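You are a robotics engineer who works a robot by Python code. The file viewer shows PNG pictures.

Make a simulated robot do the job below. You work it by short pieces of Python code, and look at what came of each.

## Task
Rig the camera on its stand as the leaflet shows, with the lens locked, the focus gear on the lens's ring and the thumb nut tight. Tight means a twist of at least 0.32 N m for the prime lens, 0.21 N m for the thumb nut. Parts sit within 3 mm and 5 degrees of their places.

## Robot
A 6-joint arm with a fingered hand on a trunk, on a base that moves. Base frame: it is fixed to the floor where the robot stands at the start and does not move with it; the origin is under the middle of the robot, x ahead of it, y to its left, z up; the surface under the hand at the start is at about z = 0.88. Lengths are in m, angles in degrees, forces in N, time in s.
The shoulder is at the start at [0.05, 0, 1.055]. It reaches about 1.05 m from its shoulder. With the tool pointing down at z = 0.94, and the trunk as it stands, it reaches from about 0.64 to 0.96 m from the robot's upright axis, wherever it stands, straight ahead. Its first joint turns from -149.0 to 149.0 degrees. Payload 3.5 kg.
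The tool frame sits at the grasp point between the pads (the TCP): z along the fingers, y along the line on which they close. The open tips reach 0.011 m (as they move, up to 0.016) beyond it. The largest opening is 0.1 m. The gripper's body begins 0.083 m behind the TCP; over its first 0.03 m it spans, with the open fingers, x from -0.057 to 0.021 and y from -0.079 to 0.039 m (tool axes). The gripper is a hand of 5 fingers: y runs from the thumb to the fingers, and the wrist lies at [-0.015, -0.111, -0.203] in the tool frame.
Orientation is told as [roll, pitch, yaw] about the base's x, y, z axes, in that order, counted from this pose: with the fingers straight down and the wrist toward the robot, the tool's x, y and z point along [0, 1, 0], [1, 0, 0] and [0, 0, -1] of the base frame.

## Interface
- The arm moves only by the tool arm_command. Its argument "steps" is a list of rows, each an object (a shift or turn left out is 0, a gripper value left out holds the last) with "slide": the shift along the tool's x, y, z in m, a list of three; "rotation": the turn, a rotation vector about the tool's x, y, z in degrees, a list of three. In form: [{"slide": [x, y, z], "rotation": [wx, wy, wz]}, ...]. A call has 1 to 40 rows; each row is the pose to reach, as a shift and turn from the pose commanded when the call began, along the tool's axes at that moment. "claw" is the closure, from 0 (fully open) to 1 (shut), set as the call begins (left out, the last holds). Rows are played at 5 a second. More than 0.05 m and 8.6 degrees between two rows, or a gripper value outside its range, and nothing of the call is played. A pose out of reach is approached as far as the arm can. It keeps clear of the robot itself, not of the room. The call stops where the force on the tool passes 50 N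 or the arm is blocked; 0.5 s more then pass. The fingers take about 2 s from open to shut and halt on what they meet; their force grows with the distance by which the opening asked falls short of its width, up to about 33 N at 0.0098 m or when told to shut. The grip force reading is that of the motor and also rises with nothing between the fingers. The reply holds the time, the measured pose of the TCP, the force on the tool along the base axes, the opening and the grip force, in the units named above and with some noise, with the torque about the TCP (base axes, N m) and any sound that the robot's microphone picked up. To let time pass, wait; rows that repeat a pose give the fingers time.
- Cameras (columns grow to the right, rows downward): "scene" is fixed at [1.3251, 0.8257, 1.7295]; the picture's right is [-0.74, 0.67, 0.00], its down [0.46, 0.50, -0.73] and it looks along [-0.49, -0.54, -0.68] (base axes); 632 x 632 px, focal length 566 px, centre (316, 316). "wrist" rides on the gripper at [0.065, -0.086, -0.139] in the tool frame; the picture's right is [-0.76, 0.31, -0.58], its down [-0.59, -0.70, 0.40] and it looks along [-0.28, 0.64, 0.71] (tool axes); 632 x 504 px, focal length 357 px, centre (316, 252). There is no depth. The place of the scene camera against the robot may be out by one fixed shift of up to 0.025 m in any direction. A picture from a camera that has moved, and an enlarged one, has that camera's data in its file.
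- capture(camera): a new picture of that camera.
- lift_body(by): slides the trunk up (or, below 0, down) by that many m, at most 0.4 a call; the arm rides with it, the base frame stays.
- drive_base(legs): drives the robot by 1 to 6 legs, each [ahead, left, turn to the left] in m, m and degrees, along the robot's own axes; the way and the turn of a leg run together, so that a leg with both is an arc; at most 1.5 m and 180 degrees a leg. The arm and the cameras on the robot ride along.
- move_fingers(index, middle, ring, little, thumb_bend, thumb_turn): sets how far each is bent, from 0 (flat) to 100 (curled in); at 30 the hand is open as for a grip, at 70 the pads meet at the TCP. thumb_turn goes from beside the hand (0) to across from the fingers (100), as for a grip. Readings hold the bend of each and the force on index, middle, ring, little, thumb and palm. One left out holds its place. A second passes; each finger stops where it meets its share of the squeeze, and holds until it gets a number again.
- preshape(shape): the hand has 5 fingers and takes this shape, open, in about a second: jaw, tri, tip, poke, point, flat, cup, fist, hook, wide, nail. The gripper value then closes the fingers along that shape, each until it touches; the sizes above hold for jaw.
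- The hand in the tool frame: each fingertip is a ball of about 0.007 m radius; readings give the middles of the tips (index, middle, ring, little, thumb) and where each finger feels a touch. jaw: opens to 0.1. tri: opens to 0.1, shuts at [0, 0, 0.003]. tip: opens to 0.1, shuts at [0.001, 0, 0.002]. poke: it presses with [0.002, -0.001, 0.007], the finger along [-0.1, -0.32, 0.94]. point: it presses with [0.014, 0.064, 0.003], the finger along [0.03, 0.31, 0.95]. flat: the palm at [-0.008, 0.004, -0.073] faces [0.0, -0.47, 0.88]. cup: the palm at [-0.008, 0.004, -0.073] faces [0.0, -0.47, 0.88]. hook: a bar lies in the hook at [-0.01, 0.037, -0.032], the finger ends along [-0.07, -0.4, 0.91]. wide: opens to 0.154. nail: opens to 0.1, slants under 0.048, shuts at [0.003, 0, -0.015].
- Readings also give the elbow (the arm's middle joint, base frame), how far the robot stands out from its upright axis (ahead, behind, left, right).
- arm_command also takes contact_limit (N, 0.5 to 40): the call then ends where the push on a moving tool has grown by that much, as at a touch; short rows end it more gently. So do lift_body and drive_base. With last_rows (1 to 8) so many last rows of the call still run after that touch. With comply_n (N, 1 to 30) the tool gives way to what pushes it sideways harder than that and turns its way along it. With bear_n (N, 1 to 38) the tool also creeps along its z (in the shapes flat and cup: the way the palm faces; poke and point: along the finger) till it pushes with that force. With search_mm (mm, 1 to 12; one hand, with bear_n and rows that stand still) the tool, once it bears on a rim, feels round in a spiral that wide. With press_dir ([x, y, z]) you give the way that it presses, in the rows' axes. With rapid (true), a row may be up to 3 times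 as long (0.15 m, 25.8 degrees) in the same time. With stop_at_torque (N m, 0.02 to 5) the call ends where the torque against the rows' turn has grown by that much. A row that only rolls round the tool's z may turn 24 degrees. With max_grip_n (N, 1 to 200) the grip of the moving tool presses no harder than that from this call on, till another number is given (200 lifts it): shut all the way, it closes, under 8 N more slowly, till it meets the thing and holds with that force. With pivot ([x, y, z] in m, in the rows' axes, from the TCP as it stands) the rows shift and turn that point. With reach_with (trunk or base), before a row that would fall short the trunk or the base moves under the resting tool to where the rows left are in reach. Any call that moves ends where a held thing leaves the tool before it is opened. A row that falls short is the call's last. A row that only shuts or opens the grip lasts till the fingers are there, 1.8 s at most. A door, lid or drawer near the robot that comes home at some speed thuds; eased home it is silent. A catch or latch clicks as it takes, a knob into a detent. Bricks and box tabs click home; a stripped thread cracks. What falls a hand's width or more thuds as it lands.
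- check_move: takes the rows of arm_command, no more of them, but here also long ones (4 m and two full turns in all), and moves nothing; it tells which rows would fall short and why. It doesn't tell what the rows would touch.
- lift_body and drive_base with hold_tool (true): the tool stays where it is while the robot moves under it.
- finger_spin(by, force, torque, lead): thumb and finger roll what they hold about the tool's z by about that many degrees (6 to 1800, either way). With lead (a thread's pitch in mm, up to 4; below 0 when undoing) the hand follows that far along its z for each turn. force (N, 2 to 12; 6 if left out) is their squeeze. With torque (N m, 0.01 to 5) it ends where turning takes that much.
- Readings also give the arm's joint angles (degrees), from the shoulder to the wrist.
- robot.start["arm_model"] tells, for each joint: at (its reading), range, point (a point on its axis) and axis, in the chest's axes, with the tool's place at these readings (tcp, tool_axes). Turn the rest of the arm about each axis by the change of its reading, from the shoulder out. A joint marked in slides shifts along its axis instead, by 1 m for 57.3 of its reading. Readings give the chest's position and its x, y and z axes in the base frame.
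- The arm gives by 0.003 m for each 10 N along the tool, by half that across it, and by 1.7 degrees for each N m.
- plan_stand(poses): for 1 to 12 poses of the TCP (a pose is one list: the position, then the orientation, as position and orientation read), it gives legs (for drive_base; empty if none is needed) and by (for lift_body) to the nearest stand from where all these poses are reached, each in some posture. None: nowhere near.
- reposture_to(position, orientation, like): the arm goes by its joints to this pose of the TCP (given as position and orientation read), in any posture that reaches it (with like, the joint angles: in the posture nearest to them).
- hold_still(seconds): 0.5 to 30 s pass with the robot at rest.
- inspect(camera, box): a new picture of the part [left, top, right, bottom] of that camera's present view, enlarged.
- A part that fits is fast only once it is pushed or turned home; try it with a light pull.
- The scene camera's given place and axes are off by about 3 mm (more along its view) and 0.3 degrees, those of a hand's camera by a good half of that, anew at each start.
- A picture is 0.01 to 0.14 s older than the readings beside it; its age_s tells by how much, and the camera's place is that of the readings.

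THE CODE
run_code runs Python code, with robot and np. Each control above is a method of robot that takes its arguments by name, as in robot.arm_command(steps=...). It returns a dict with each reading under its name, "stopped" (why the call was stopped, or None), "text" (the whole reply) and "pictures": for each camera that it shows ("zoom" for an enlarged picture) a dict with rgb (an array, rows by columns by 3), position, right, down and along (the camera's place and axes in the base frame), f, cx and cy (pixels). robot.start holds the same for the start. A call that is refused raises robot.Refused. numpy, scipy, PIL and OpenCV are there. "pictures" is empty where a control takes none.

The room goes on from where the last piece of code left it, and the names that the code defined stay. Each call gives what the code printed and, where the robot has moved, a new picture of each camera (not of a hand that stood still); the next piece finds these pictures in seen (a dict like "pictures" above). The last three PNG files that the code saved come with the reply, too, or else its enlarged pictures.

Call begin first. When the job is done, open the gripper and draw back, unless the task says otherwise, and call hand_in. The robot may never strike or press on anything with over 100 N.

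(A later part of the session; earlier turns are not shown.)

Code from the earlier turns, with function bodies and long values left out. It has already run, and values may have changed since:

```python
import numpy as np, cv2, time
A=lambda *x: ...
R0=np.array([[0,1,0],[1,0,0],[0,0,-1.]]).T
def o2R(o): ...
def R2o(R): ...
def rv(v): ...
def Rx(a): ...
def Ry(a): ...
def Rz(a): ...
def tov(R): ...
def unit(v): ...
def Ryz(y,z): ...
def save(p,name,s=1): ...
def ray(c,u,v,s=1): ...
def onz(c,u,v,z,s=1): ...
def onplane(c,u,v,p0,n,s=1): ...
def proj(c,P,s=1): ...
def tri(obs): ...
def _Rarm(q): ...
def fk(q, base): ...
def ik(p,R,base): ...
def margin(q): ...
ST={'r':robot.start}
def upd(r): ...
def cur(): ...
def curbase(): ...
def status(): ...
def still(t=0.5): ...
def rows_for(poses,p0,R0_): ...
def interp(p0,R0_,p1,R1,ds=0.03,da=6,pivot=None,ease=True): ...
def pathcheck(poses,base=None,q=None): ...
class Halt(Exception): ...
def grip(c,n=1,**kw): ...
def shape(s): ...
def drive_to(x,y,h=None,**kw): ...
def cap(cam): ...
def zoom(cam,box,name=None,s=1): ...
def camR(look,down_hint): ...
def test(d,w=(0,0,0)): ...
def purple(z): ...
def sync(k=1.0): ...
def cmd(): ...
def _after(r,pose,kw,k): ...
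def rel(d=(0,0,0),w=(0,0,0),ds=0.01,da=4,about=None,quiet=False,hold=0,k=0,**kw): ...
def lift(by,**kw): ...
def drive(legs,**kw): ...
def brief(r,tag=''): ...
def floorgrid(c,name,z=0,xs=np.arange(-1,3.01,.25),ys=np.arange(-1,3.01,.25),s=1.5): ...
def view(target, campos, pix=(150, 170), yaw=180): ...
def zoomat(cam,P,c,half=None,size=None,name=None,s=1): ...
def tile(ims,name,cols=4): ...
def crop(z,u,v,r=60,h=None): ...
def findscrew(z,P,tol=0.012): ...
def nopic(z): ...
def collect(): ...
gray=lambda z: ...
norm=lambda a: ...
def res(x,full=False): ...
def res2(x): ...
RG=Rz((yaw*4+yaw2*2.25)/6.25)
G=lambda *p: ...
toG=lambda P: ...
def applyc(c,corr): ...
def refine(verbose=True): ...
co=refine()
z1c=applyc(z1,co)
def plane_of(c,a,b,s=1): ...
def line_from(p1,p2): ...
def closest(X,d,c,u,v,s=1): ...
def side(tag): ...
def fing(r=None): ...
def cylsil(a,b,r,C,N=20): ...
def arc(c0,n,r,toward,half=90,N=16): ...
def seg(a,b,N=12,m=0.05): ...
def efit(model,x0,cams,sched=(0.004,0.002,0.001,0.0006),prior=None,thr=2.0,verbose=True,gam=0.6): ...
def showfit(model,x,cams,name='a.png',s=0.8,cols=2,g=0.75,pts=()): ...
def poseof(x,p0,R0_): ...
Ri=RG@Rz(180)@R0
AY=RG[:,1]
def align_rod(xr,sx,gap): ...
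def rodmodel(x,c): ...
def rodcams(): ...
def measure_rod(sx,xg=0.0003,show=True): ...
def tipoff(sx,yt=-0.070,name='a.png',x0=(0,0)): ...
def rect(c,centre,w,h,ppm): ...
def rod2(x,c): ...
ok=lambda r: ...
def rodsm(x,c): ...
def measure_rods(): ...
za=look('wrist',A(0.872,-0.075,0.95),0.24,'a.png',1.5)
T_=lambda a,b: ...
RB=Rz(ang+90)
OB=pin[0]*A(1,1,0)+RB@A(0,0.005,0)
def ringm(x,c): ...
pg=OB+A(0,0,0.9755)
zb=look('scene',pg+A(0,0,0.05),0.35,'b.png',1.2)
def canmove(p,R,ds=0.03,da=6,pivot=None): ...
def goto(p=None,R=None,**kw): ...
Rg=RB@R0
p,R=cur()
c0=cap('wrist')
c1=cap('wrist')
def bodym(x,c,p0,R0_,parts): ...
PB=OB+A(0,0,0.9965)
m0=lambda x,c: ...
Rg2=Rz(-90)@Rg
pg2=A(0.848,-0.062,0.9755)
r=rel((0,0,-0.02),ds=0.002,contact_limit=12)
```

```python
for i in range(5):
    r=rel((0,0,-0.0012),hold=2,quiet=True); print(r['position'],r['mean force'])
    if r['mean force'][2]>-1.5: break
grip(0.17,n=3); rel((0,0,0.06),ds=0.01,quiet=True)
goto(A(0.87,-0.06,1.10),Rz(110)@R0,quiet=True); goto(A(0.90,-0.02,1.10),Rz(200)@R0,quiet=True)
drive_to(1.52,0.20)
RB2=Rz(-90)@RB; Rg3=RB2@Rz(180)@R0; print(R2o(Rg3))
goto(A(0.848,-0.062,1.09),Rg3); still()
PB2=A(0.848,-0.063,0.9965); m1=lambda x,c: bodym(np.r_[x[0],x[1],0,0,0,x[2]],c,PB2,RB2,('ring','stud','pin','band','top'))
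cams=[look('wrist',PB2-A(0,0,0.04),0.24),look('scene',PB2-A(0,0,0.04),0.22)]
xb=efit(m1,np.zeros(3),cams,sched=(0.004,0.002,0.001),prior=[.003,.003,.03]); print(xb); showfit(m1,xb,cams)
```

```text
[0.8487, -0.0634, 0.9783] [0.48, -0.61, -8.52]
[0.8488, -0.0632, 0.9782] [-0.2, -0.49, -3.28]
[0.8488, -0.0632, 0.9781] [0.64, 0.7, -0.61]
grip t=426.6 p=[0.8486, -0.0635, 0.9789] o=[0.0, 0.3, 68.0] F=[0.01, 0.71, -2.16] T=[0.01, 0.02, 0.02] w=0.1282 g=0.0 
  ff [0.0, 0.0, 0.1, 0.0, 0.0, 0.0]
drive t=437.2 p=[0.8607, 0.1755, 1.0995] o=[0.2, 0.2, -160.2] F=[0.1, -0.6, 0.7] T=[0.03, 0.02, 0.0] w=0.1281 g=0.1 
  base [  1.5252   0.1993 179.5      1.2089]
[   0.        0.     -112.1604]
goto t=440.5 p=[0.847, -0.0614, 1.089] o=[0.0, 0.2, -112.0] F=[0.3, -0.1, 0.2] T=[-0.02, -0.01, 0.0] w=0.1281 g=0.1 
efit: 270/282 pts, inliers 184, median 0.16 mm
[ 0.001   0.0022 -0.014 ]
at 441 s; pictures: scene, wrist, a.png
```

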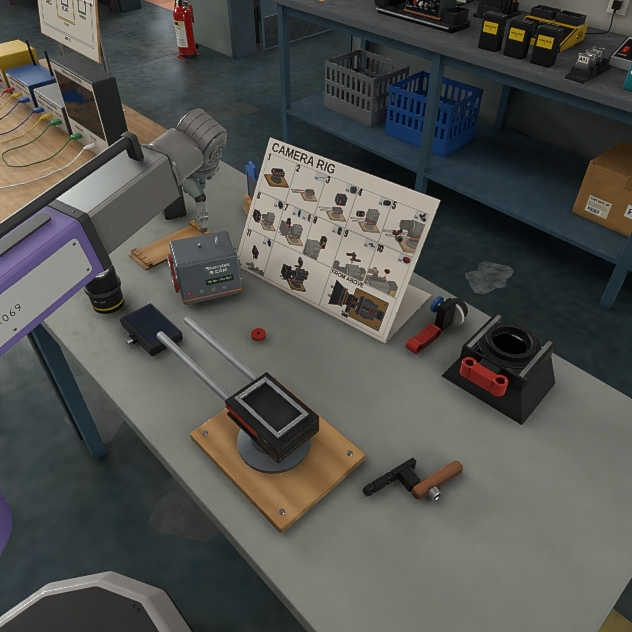

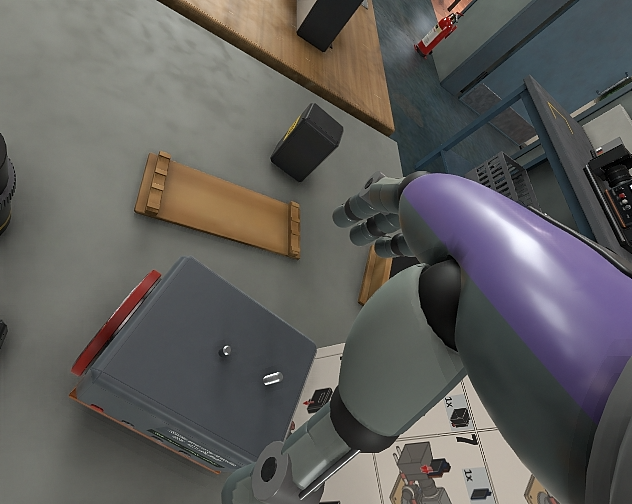

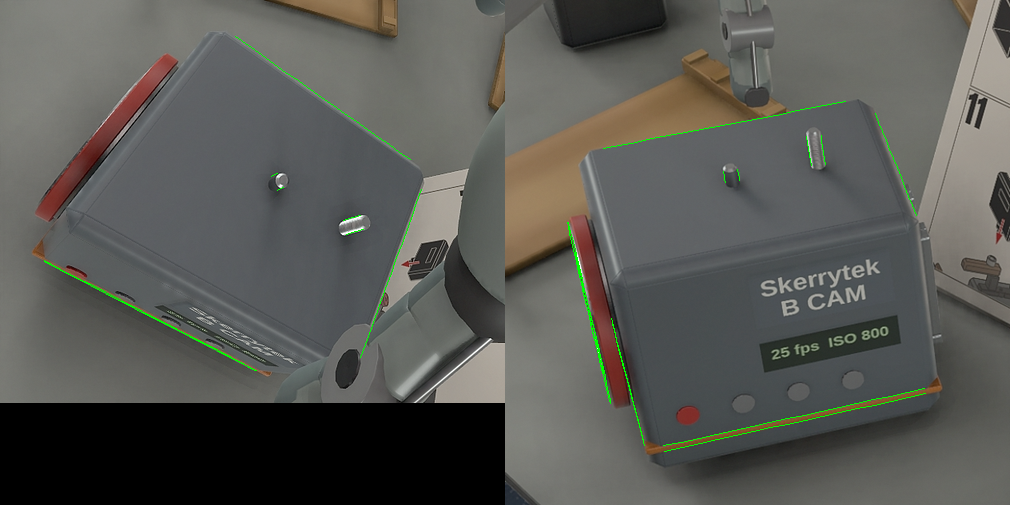

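```python
PB2=PB2+A(xb[0],xb[1],0); RB2=Rz(np.degrees(xb[2]))@RB2; Rg3=RB2@Rz(180)@R0; pg3=PB2-A(0,0,0.022)
goto(pg3+A(0,0,0.045),Rg3,quiet=True); r=goto(pg3,Rg3,ds=0.01,contact_limit=4)
assert not r['stopped']
r=grip(1.0,n=6,max_grip_n=15); r=grip(1.0,n=3,max_grip_n=200)
rel((0,0,0.015),ds=0.004); 
assert ST['r']['contact_force'][2]<-11
goto(A(0.88,-0.03,1.115),Rz(235)@R0,ds=0.015,k=0,fix=False,quiet=True)
goto(A(0.86,0.08,1.115),Ri,ds=0.02,da=5,k=0,fix=False)
drive_to(1.72,0.30)
```

```text
goto t=444.7 p=[0.8494, -0.0596, 0.9746] o=[0.0, -0.1, -113.1] F=[0.1, -0.7, -0.5] T=[-0.02, 0.01, -0.01] w=0.1281 g=0.1 
grip t=447.7 p=[0.8484, -0.061, 0.9749] o=[0.0, -0.1, -112.7] F=[-1.22, -2.46, 1.35] T=[0.12, 0.04, 0.13] w=0.0996 g=15.4 touch: [[0.0071, 0.0514, -0.0221], [-0.0113, 0.0515, -0.0155], [-0.0288, 0.0508, -0.0218], [-0.0448, 0.0513, -0.0219], [0.0002, -0.0489, 0.0031]]
  ff [6.9, 5.2, 2.0, 2.8, 12.4, 0.0]
grip t=448.6 p=[0.851, -0.0614, 0.9766] o=[0.0, 0.1, -112.8] F=[-1.53, -2.47, 2.6] T=[0.19, -0.13, 0.22] w=0.102 g=33.1 touch: [[0.007, 0.0514, -0.0221], [-0.0107, 0.0511, -0.0147], [-0.0292, 0.0506, -0.0219], [-0.0446, 0.0508, -0.0222], [-0.0004, -0.0491, 0.0039]]
  ff [22.0, 14.0, 4.7, 3.5, 40.1, 0.0]
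rel t=450.0 p=[0.8493, -0.0602, 0.9906] o=[0.0, 0.0, -113.1] F=[-0.4, 0.1, -13.5] T=[-0.01, -0.02, -0.02] w=0.1019 g=33.5 touch: [[0.0071, 0.0525, -0.021], [-0.0107, 0.0511, -0.0136], [-0.0282, 0.051, -0.0215], [-0.0425, 0.0508, -0.0214], [0.0012, -0.0478, 0.0037]]
goto t=456.1 p=[0.8606, 0.0789, 1.1155] o=[-0.1, -0.2, -178.4] F=[1.3, -0.2, -14.2] T=[0.05, -0.01, 0.04] w=0.1024 g=34.0 touch: [[0.0085, 0.0514, -0.0197], [-0.0099, 0.0518, -0.0145], [-0.0278, 0.0505, -0.0214], [-0.0427, 0.0503, -0.0205], [0.0003, -0.0487, -0.0196]]
drive t=457.9 p=[1.0532, 0.1822, 1.115] o=[-0.3, -0.1, -178.3] F=[0.1, -1.1, -14.5] T=[0.0, -0.05, -0.02] w=0.1024 g=32.6 touch: [[0.0078, 0.0506, -0.02], [-0.011, 0.0516, -0.014], [-0.0284, 0.0512, -0.0198], [-0.0431, 0.0511, -0.0209], [0.0003, -0.0487, -0.0192]]
  base [  1.7135   0.3011 179.4      1.2107]
at 458 s; pictures: scene, wrist
```

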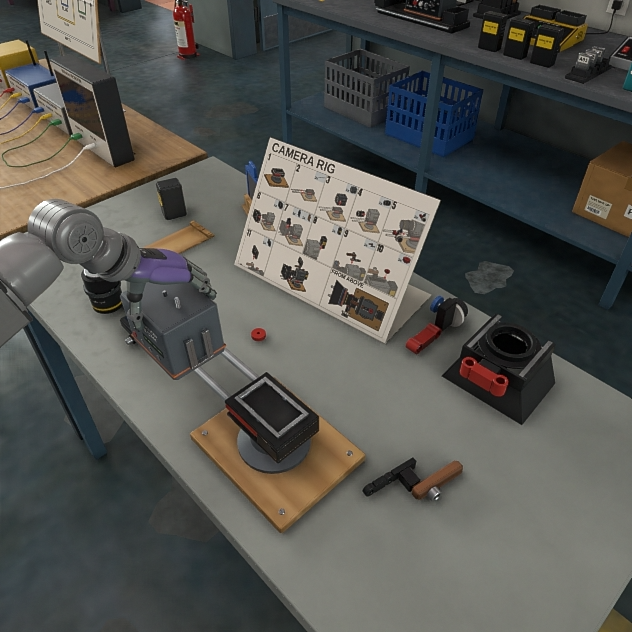

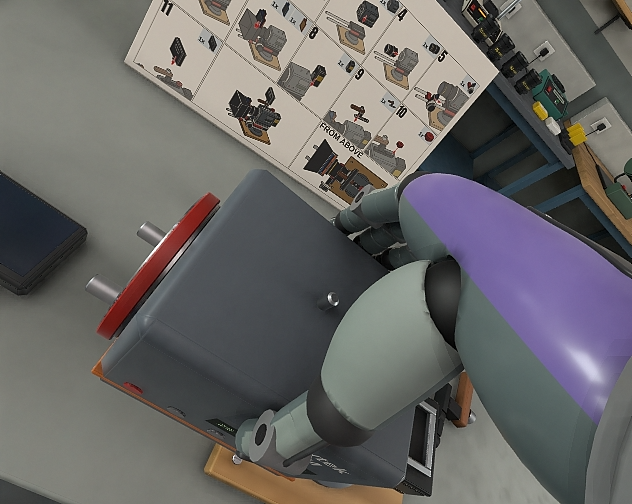

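```python
goto(G(0,-0.005,1.115),Ri,ds=0.02,quiet=True); goto(G(0,-0.005,1.099),Ri,ds=0.006); still()
def bodyheld(x,c,p0):
    p,R=poseof(x,p0,RG); B=lambda *q:p+R@A(*q); C=c['position']; L=[]
    if c['cam']=='scene':
        L+=[seg(B(0.0505,-0.064,z),B(0.0505,0.064,z),20) for z in(-0.0915,-0.0945)]+[seg(B(-0.049,0.0655,z),B(0.049,0.0655,z),16) for z in(-0.0915,-0.0945)]
        L+=cylsil(B(0,0.032,0.001),B(0,0.032,0.016),0.003,C,8)+[seg(B(-0.05,0.03,-0.006),B(-0.05,0.059,-0.006),6),seg(B(-0.05,0.059,-0.006),B(-0.05,0.059,-0.085),12)]
    else:
        L+=[seg(B(0.0505,-0.064,z),B(0.0505,0.0,z),12) for z in(-0.0915,)]+[seg(B(-0.044,-0.059,0),B(-0.044,-0.02,0),10)]+cylsil(B(0,-0.005,0.001),B(0,-0.005,0.007),0.003,C,4)
        L+=[seg(B(-0.044,-0.065,-0.006),B(-0.01,-0.065,-0.006),10)]
    return L
def meas_body():
    p0=cur()[0]+A(0,0,0.02); cams=[zoom('wrist',[70,150,390,405]),look('scene',p0-A(0,0,0.07),0.21)]
    m=lambda x,c: bodyheld(x,c,p0)
    x=efit(m,np.zeros(6),cams,sched=(0.003,0.002,0.001,0.0006),prior=[.002,.002,.0015,.015,.015,.02]); p,R=poseof(x,p0,RG)
    print('top',toG(p),'foot',toG(p+R@A(0,0,-0.1165)),'rot',tov(R@RG.T)); showfit(m,x,cams,s=1); return p,R
pb,Rb=meas_body()
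```

```text
goto t=462.9 p=[1.004, 0.3628, 1.0984] o=[0.6, 0.0, -178.3] F=[0.4, 0.8, -13.6] T=[0.01, 0.0, 0.03] w=0.1029 g=32.7 touch: [[0.0077, 0.0512, -0.021], [-0.011, 0.0516, -0.0145], [-0.0295, 0.0508, -0.0202], [-0.044, 0.0505, -0.0201], [0.0004, -0.0493, -0.0197]]
efit: 128/146 pts, inliers 98, median 0.07 mm
top [-0.0001 -0.0063  1.1168] foot [-0.0005 -0.0073  1.0003] rot [-0.5003  0.1615 -1.2522]
at 463 s; pictures: scene, wrist, a.png
```

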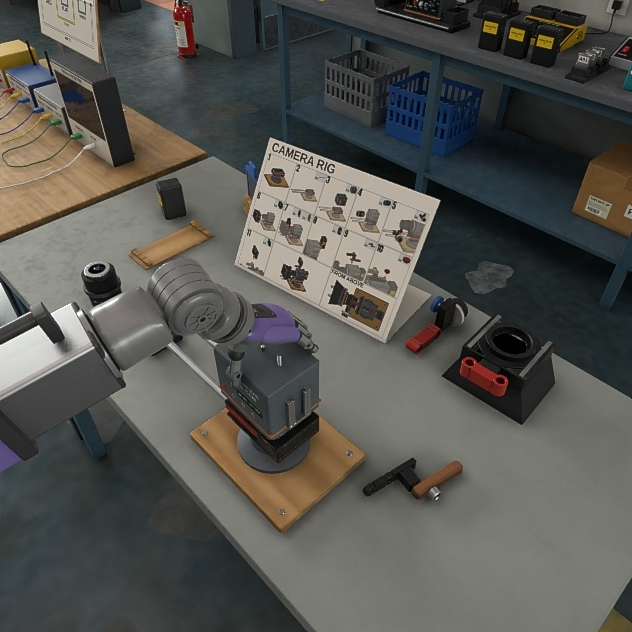

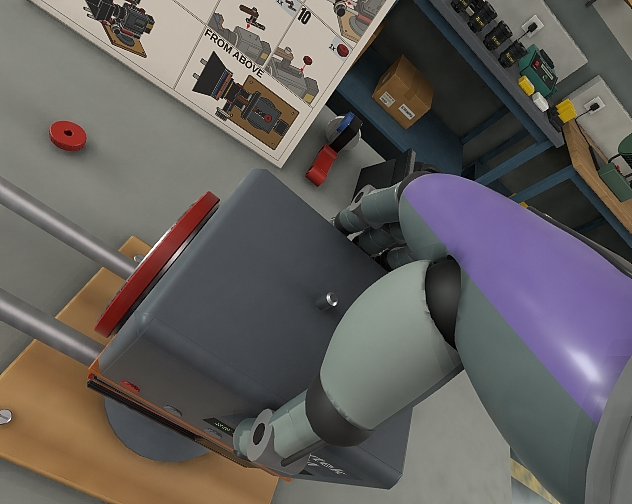

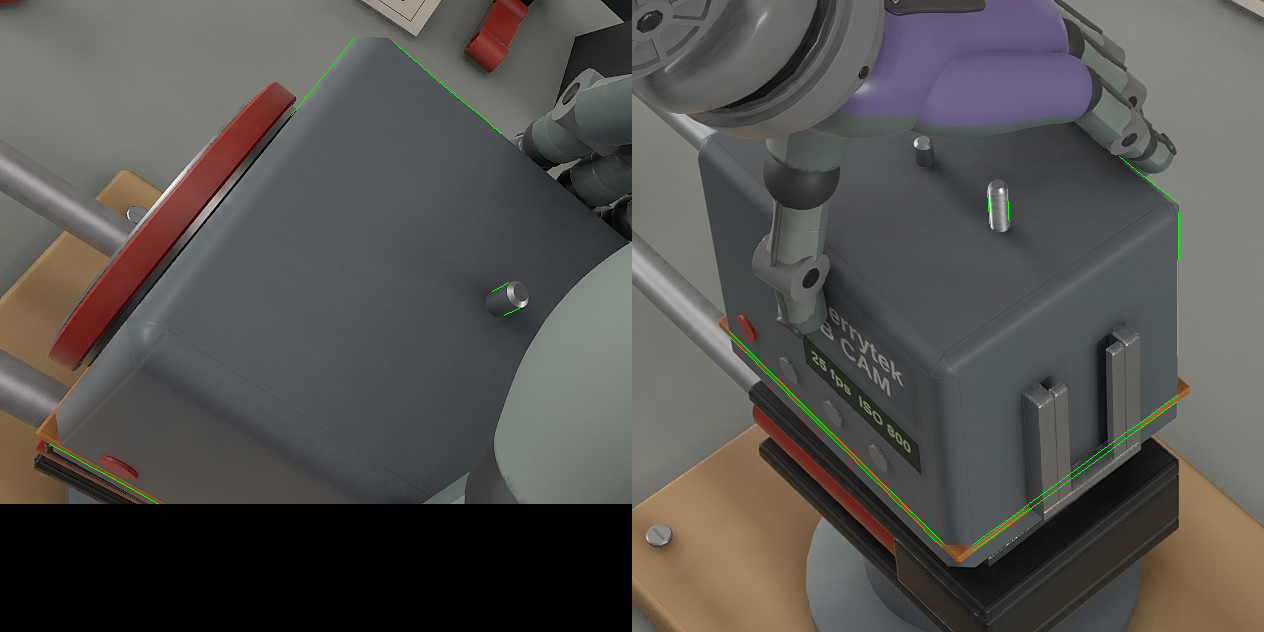

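```python
foot=pb+Rb@A(0,0,-0.1165)
rel(G(0,-0.005,0.9975)-foot,tov(RG@Rb.T),about=foot,ds=0.002,quiet=True); still(); pb,Rb=meas_body(); z0=cur()[0][2]; f0=toG(pb+Rb@A(0,0,-0.1165))[2]
for i in range(9):
    r=rel((0,0,-0.0015),hold=2,quiet=True); print(toG(cur()[0]),'foot z',round(f0+cur()[0][2]-z0,4),r['mean force'],r['torque'],r.get('sound'))
    if r['mean force'][2]>-5: break
```

```text
efit: 129/146 pts, inliers 103, median 0.10 mm
top [ 0.0009 -0.0047  1.1139] foot [ 0.0005 -0.0046  0.9974] rot [0.0621 0.1667 0.1955]
[ 0.0022 -0.0055  1.0958] foot z 0.9967 [-0.05, 0.14, -13.82] [0.04, -0.02, 0.02] None
[ 0.0015 -0.0054  1.0933] foot z 0.9942 [-0.5, -0.49, -13.29] [0.0, 0.01, -0.03] None
[ 0.0014 -0.0058  1.0916] foot z 0.9925 [-0.91, -1.23, -13.06] [-0.03, 0.09, -0.05] None
[ 0.0011 -0.0051  1.0892] foot z 0.9901 [-0.52, -1.18, -14.22] [-0.01, 0.09, -0.12] None
[ 0.0014 -0.0063  1.0899] foot z 0.9908 [-0.55, -1.35, -12.89] [-0.02, 0.1, -0.05] None
[ 0.0014 -0.0063  1.0898] foot z 0.9907 [-1.33, -2.57, -10.08] [-0.04, -0.04, -0.06] None
[ 0.0015 -0.0066  1.0896] foot z 0.9905 [-1.88, -2.33, -7.4] [-0.02, -0.02, 0.0] None
[ 0.001  -0.0066  1.0894] foot z 0.9903 [-1.58, -2.44, -2.05] [0.01, -0.15, -0.03] None
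at 471 s; pictures: scene, wrist, a.png
```

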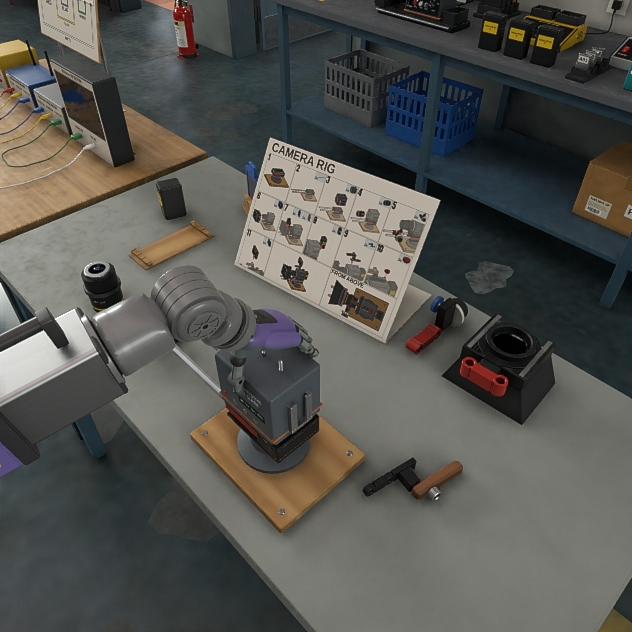

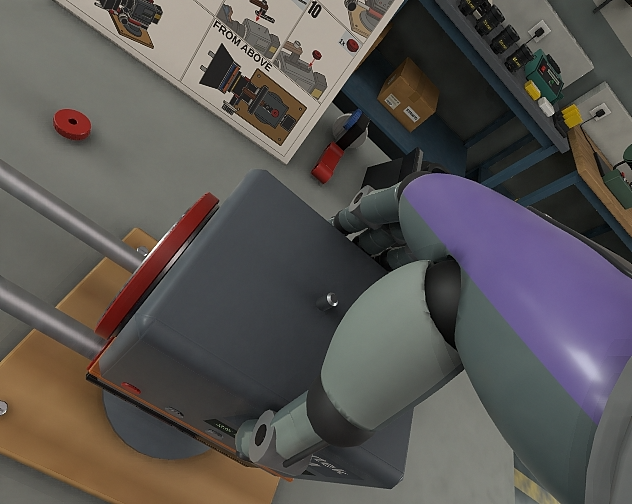

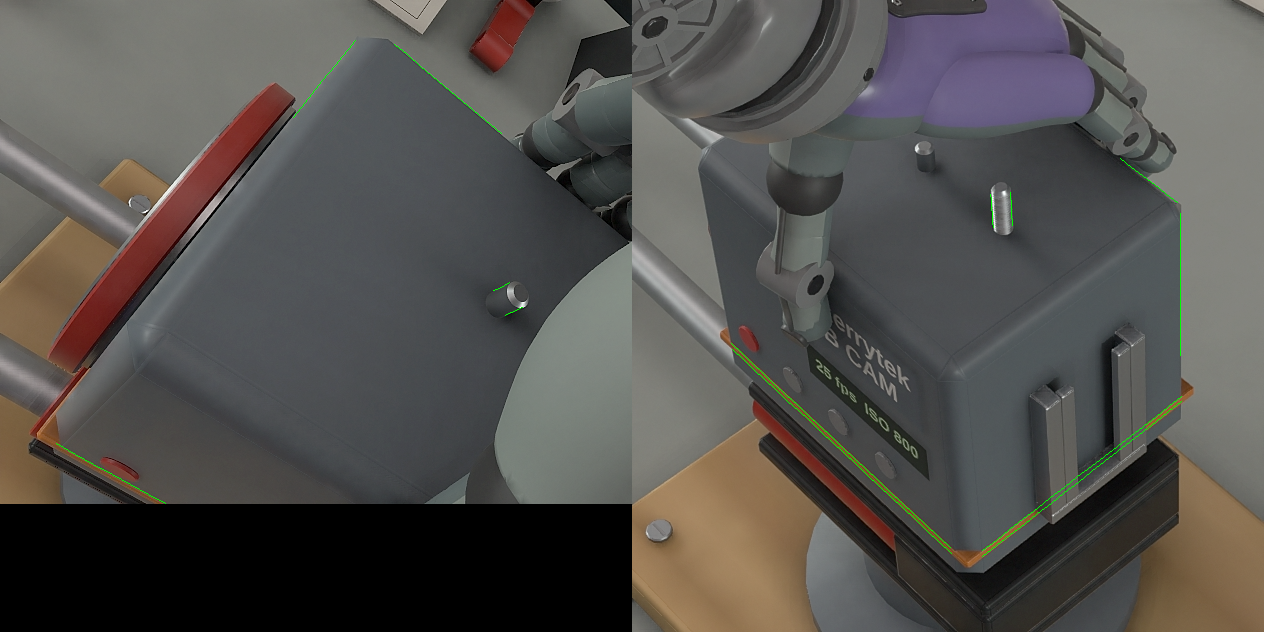

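```python
rel(RG@A(-0.0005,-0.0006,0),quiet=True)
for i in range(8):
    r=rel((0,0,-0.0015),hold=2,quiet=True); ex=[l for l in r['text'].split('\n') if 'sound' in l or 'click' in l or 'heard' in l]; print(toG(cur()[0]),r['mean force'],r['torque'],ex)
    if r['mean force'][2]>18 or ex: break
pb,Rb=meas_body()
```

```text
[ 0.0008 -0.0059  1.0883] [-1.84, -2.16, 2.27] [0.0, -0.13, -0.06] ['heard: snap']
efit: 117/146 pts, inliers 95, median 0.10 mm
top [-0.0015 -0.0061  1.109 ] foot [ 0.0018 -0.003   0.9926] rot [ 1.584  -1.5679 -0.524 ]
at 472 s; pictures: scene, wrist, a.png
```

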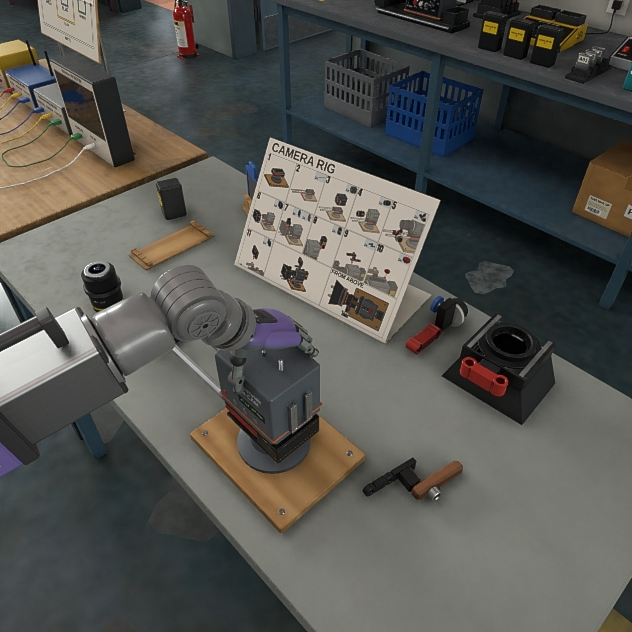

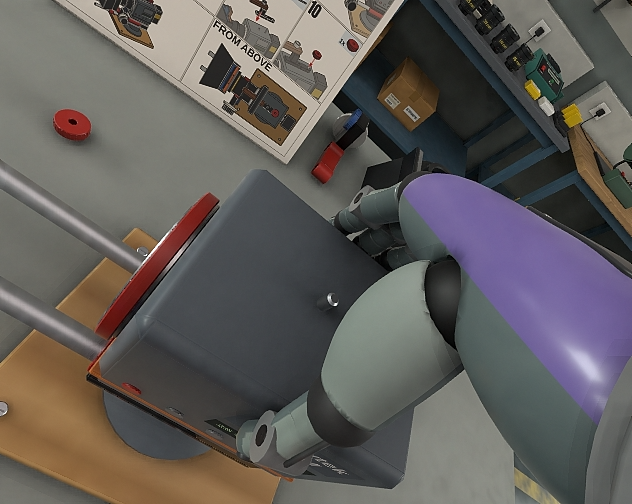

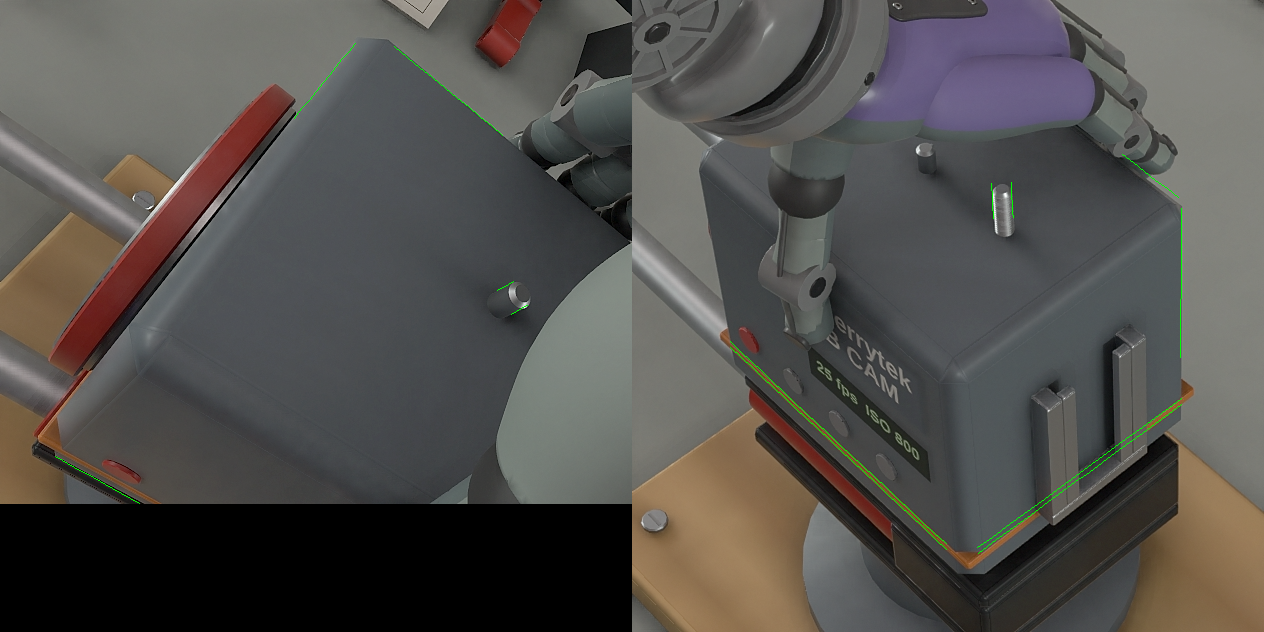

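```python
def heard(r): return [l for l in r['text'].split('\n') if l.startswith('heard')]
for i in range(3):
    r=rel((0,0,-0.0015),hold=2,quiet=True); print(toG(cur()[0]),r['mean force'],heard(r))
    if r['mean force'][2]>10: break
for i in range(12):
    r=rel((0,0,0.0015),hold=2,quiet=True); print(toG(cur()[0]),r['mean force'],heard(r))
    if r['mean force'][2]<-17.5 or cur()[0][2]>1.093: break
```

```text
[ 0.0008 -0.0059  1.0882] [-2.96, -1.05, 4.52] []
[ 0.0009 -0.006   1.0882] [-4.22, -1.14, 9.12] []
[ 0.0009 -0.0061  1.0881] [-2.83, -2.12, 11.07] []
[ 0.0009 -0.0061  1.0881] [-4.0, -1.27, 8.65] []
[ 0.0009 -0.0061  1.0882] [-2.39, -2.19, 5.89] []
[ 0.0009 -0.0061  1.0884] [-3.21, -0.95, 1.68] []
[ 0.0009 -0.0061  1.0884] [-3.35, -0.72, -0.61] []
[ 0.0009 -0.0061  1.0886] [-3.31, -0.51, -5.38] []
[ 0.001  -0.0061  1.0887] [-4.04, -1.34, -8.55] []
[ 0.0006 -0.006   1.0888] [-2.32, -2.43, -11.28] []
[ 0.0007 -0.006   1.089 ] [-4.36, -1.56, -15.28] []
[ 0.0006 -0.0056  1.0892] [-3.77, -2.14, -18.21] []
at 481 s; pictures: scene, wrist
```

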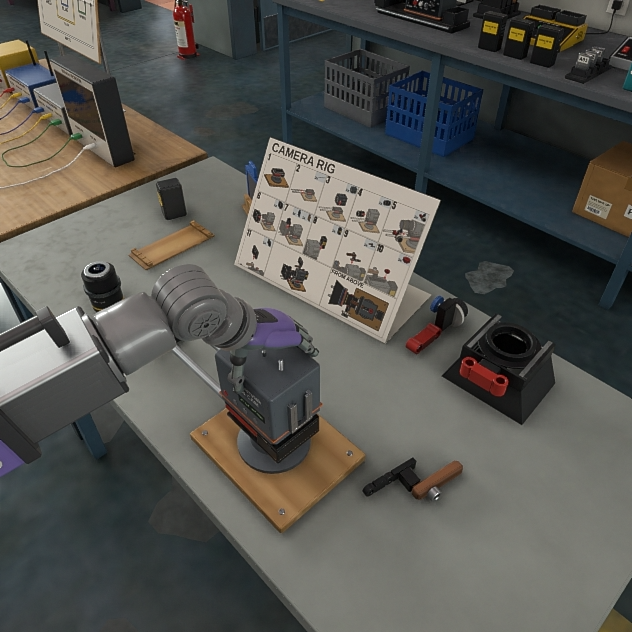

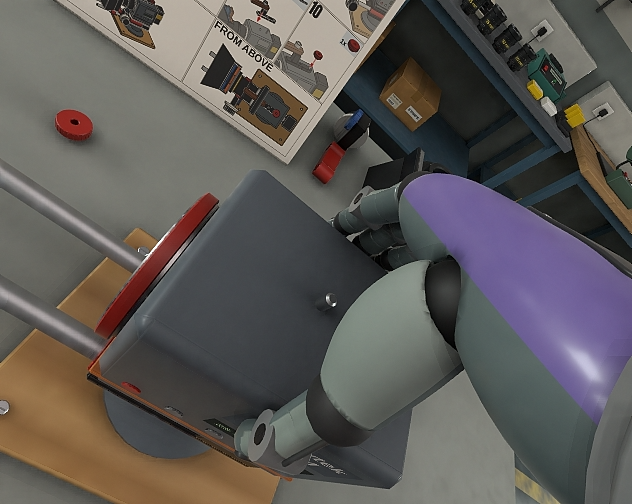

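```python
rel((0,0,-0.007),ds=0.002); grip(0.17,n=3); rel((0,0,0.06),ds=0.01,quiet=True); goto(G(0.02,-0.06,1.20),Ri,quiet=True); shape('jaw')
ZL=1.0525
p,R=view(G(0,-0.08,1.04),G(0.04,-0.33,1.22),(170,200),125); print(p,R2o(R)); goto(p+A(0,0,0.04),R,quiet=True); goto(p,R); still()
co=refine(); za=applyc(look('wrist',G(0,-0.06,1.06),0.2),co); zb=look('scene',G(0,0,1.06),0.22)
PB3=G(0,-0.005,1.1045); m2=lambda x,c: bodym(x,c,PB3,RG,('ring','stud','pin','band','top'))
xb=efit(m2,np.zeros(6),[za,zb],sched=(0.002,0.001,0.0006),prior=[.002,.002,.002,.01,.01,.01]); print(RG.T@xb[:3]*1000,np.degrees(xb[3:])); showfit(m2,xb,[za,zb])
zc=look('wrist',G(0,-0.08,ZL),0.1); save(bright(zc,0.7),'b.png',1.3)
```

```text
rel t=482.1 p=[1.0027, 0.3613, 1.0891] o=[-0.1, 0.5, -176.8] F=[-1.5, 1.3, -1.2] T=[0.0, -0.15, 0.16] w=0.1014 g=32.9 touch: [[0.0067, 0.051, -0.02], [-0.0112, 0.0509, 0.0026], [-0.0275, 0.0495, -0.0196], [-0.0438, 0.0497, -0.0203], [0.0009, -0.0486, 0.0027]]
grip t=485.1 p=[1.0032, 0.3609, 1.0895] o=[-0.1, 0.6, -176.6] F=[-0.59, 0.4, -1.63] T=[0.0, 0.04, 0.0] w=0.1272 g=0.1 
  ff [0.0, 0.0, 0.0, 0.0, 0.0, 0.0]
[1.1052 0.1869 1.1458] [-18.0143 -18.9544 111.8345]
Traceback (most recent call last):
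  File "code72", line 3, in <module>
    p,R=view(G(0,-0.08,1.04),G(0.04,-0.33,1.22),(170,200),125); print(p,R2o(R)); goto(p+A(0,0,0.04),R,quiet=True); goto(p,R); still()
                                                                                 ~~~~^^^^^^^^^^^^^^^^^^^^^^^^^^^^
Halt: path out of range: margin -0.8 jump 8 min [ -28.8043  101.6442    0.        3.5725  -60.4293 -115.8011   -1.6168] max [  0.9376 110.1837   0.       8.3763   0.1029 -72.8852  71.8016]
at 490 s; pictures: scene, wrist
```

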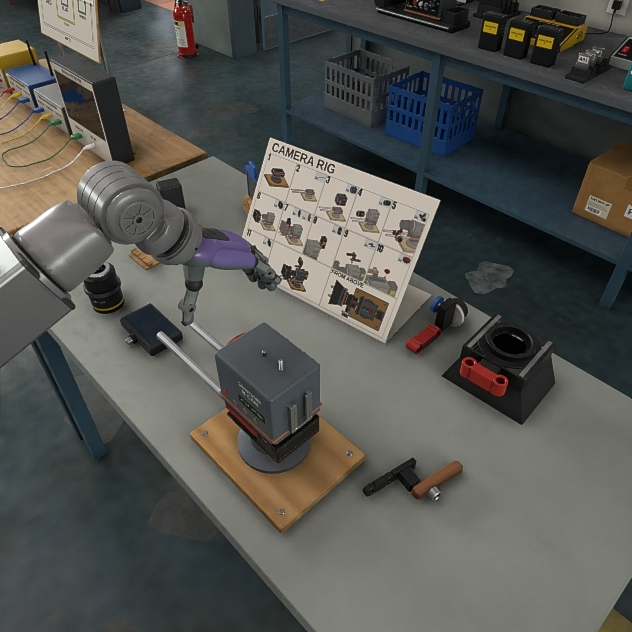

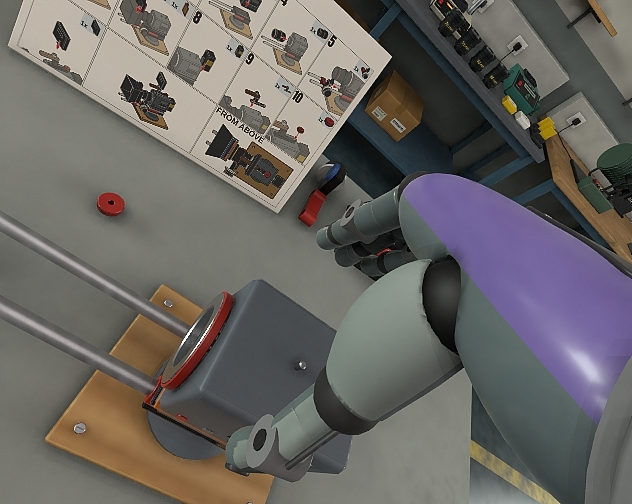

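```python
drive_to(1.72,0.08)
goto(p+A(0,0,0.03),R,quiet=True); goto(p,R); still()
co=refine(); za=applyc(look('wrist',G(0,-0.06,1.06),0.2),co); zb=look('scene',G(0,0,1.06),0.22)
PB3=G(0,-0.005,1.1045); m2=lambda x,c: bodym(x,c,PB3,RG,('ring','stud','pin','band','top'))
xb=efit(m2,np.zeros(6),[za,zb],sched=(0.002,0.001,0.0006),prior=[.002,.002,.002,.01,.01,.01]); print(RG.T@xb[:3]*1000,np.degrees(xb[3:])); showfit(m2,xb,[za,zb])
zc=look('wrist',G(0,-0.08,ZL),0.1); save(bright(zc,0.7),'b.png',1.3)
```

```text
drive t=491.4 p=[1.0318, 0.0895, 1.1993] o=[0.0, 0.2, -178.7] F=[0.1, 0.5, -0.1] T=[-0.04, 0.0, 0.03] w=0.099 g=0.1 
  base [  1.7228   0.0801 179.4      1.2115]
goto t=495.8 p=[1.1046, 0.1872, 1.1465] o=[-17.9, -19.0, 111.8] F=[0.3, -0.1, -0.2] T=[0.0, -0.03, -0.02] w=0.099 g=0.0 
refine n 2 [-0.32  0.41 -0.06] [-0.02  0.03  0.03] res 0.8
efit: 240/290 pts, inliers 125, median 0.28 mm
[-0.124   0.072  -0.0659] [-1.1407  0.2787  0.1112]
at 496 s; pictures: scene, wrist, a.png, b.png
```

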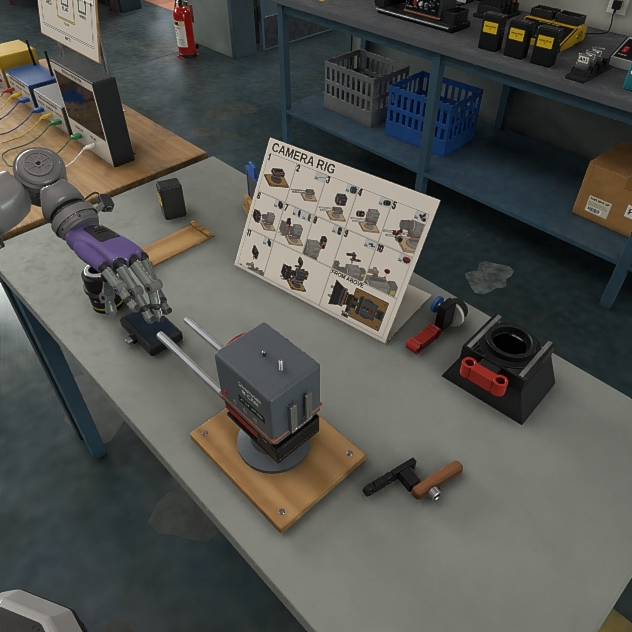

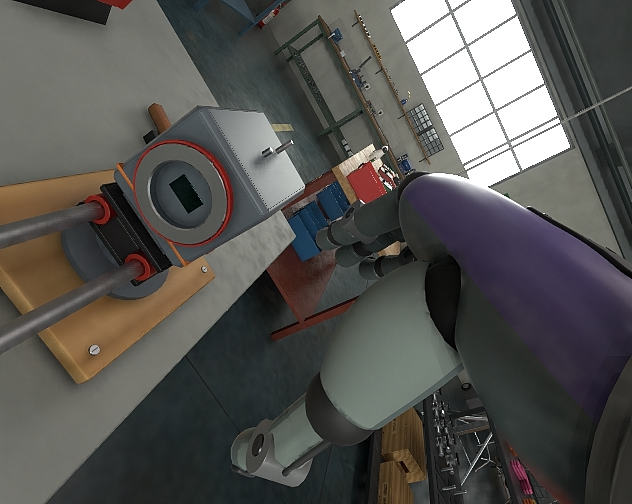

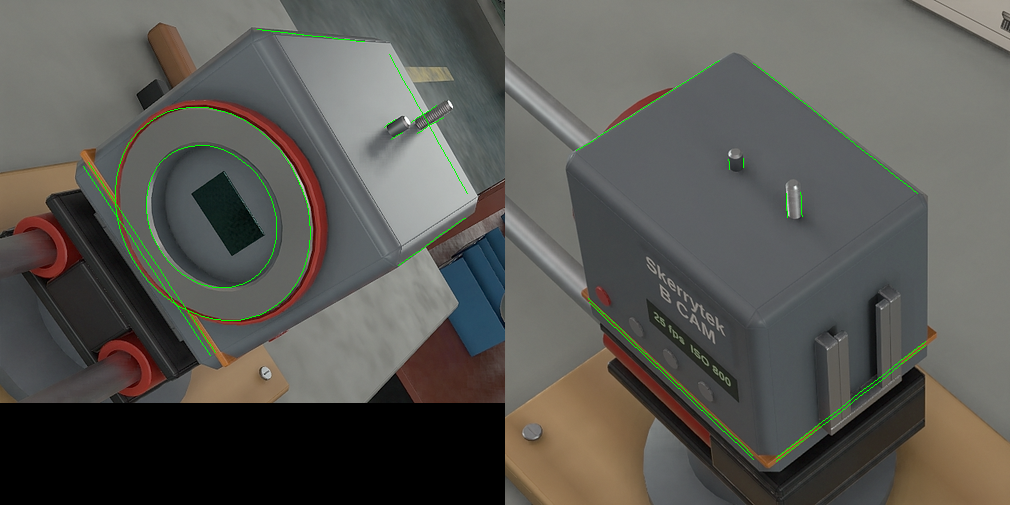

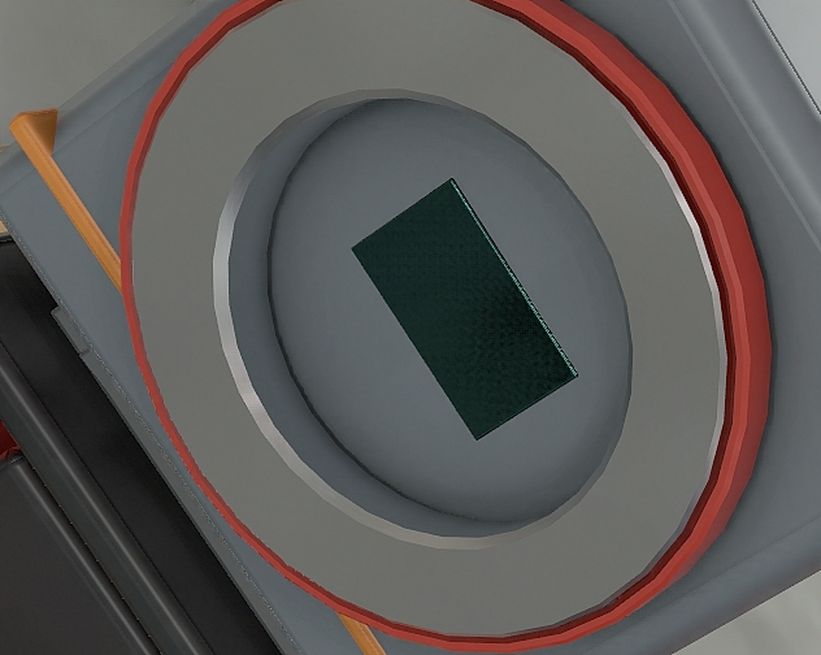

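```python
rm=lambda x,c:[circle(G(x[0],x[1],x[2]),AY,r) for r in (0.0399,0.0267)]
xm=efit(rm,[0,-0.08,1.0523],[za,applyc(zc,co)],sched=(0.002,0.001,0.0005),prior=[.002,.0005,.002]); print(xm)
z1=applyc(look('wrist',G(0,0.008,1.112),0.07),co); z2=look('scene',G(0,0.008,1.112),0.07); 
def pinsm(x,c):
    C=c['position']; a=G(x[0],x[1],x[4]); b=G(x[2],x[3],x[4]); U=A(0,0,1)
    return cylsil(a+0.001*U,a+0.0075*U,0.003,C,6)+cylsil(b+0.001*U,b+0.017*U,0.003,C,10)+[arc(a,U,0.003,C-a,70,8),arc(b,U,0.003,C-b,70,8)]
xp=efit(pinsm,[0,-0.01,0,0.027,1.1045],[z1,z2],sched=(0.002,0.001,0.0005),prior=[.002]*5); print(xp); showfit(pinsm,xp,[z1,z2])
goto(A(1.12,0.05,1.16),Rz(160)@R0,quiet=True)
drive_to(1.74,-0.15)
p,R=view(A(1.04,-0.17,0.94),[1.22,-0.22,1.14],(170,200),170); print(p,R2o(R)); goto(p,R); still()
za=look('wrist',A(1.04,-0.17,0.93),0.17); zb=look('scene',A(1.04,-0.17,0.93),0.14); tile([bright(za,.6)['rgb'],bright(zb,.6)['rgb']],'b.png',2)
```

```text
efit: 156/196 pts, inliers 89, median 0.23 mm
[ 0.0004 -0.0837  1.0555]
efit: 67/96 pts, inliers 58, median 0.12 mm
[-0.0003 -0.0099 -0.0002  0.0254  1.1054]
Traceback (most recent call last):
  File "code74", line 8, in <module>
    goto(A(1.12,0.05,1.16),Rz(160)@R0,quiet=True)
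    ~~~~^^^^^^^^^^^^^^^^^^^^^^^^^^^^^^^^^^^^^^^^^
Halt: check_move: row 8, 9, 10 (row 8: joint 3 at its end (1 is at the shoulder); short by 0.007 m and 3.0 degrees; the last pose is in reach with the trunk moved by -0.05 m; with reach_with the robot looks for a place from which the rows are in reach)
at 496 s; pictures: scene, wrist, a.png
```

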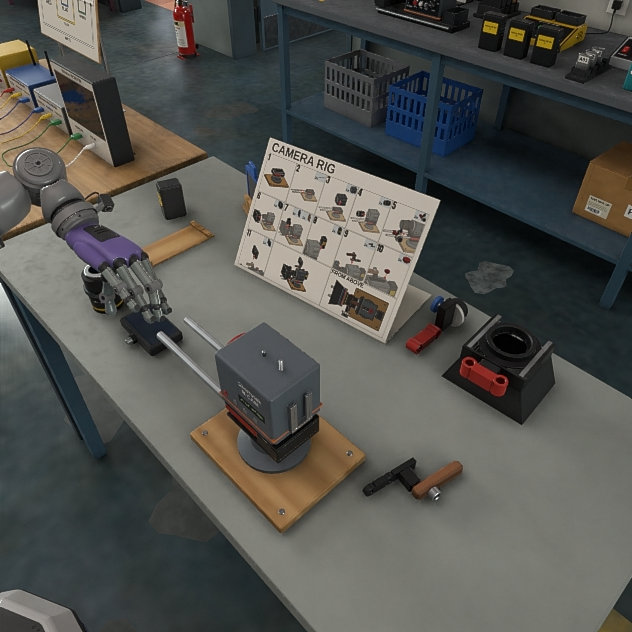

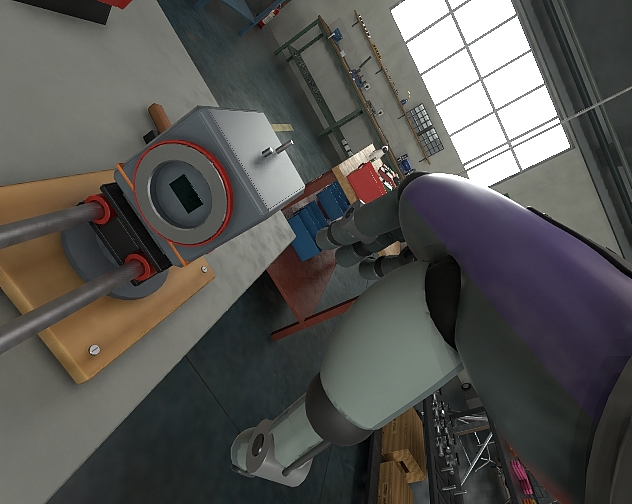

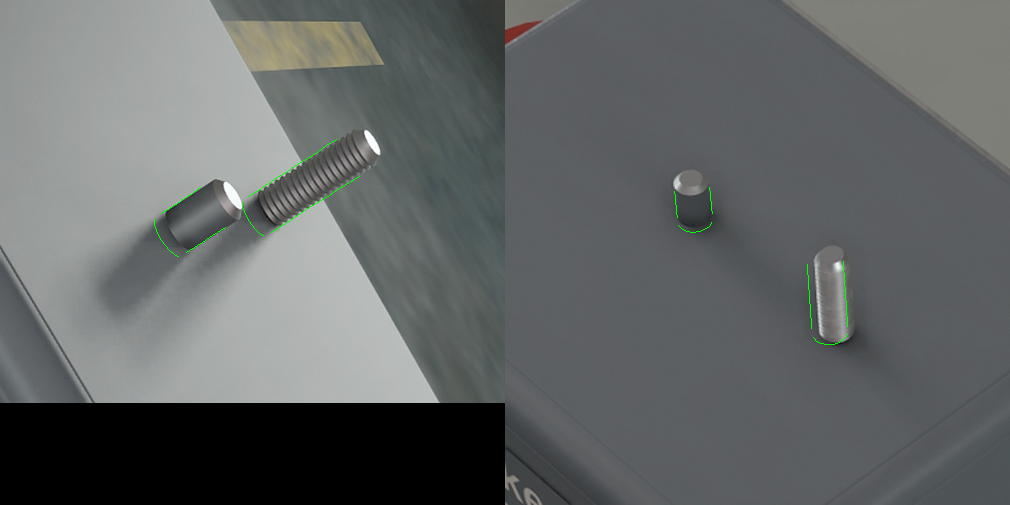

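```python
a=tri([(z1,232,194,.8),(z2,186,177,.8)]); b=tri([(z1,371,143,.8),(z2,327,254,.8)]); print(toG(a[0]),a[1],toG(b[0]),b[1])
zcc=applyc(zc,co)
for yy in (-0.080,-0.081,-0.082):
    rm=lambda x,c:[circle(G(x[0],yy,x[1]),AY,r) for r in (x[2],x[3])]
    xm=efit(rm,[0,1.054,0.0399,0.0267],[za,zcc],sched=(0.002,0.001,0.0005),prior=[.002,.002,.001,.001]); print(yy,xm)
showfit(rm,xm,[zcc],s=1.2,cols=1)
```

```text
[-0.0004 -0.01    1.1161] [0.14, 0.14] [-0.0005  0.027   1.1259] [0.08, 0.08]
efit: 184/196 pts, inliers 171, median 0.11 mm
-0.08 [0.0002 1.0546 0.0399 0.0268]
efit: 184/196 pts, inliers 139, median 0.16 mm
-0.081 [0.     1.0544 0.0404 0.0278]
efit: 183/196 pts, inliers 141, median 0.12 mm
-0.082 [0.0002 1.055  0.0404 0.0277]
at 496 s; pictures: a.png
```

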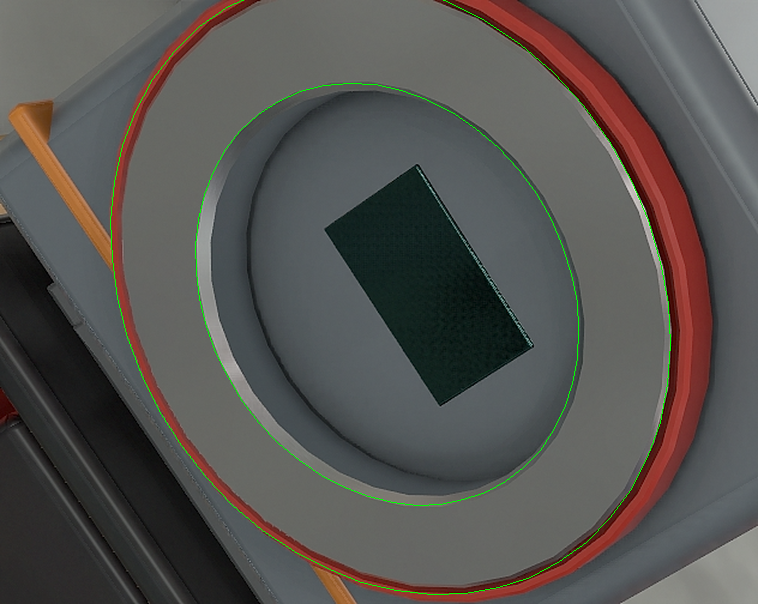

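```python
for nm,xy,uv in (('outer foot',(-0.0316,-0.0572),(327,190)),('outer foot2',(0.0316,-0.0572),(488,574)),('inner foot',(-0.0247,0.0402),(680,218))):
    P=closest(G(*xy,0.99),A(0,0,1),z1c,*uv,1.5); print(nm,toG(P))
zs=zoom('scene',[440,305,560,425]); save(bright(zs,0.5),'a.png',1.5)
zt=look('scene',G(0.02,0.05,0.995),0.1); save(bright(zt,0.45),'b.png',1.2)
```

```text
outer foot [-0.0316 -0.0572  0.9896]
outer foot2 [ 0.0316 -0.0572  0.9891]
inner foot [-0.0247  0.0402  0.9891]
at 496 s; pictures: a.png, b.png
```

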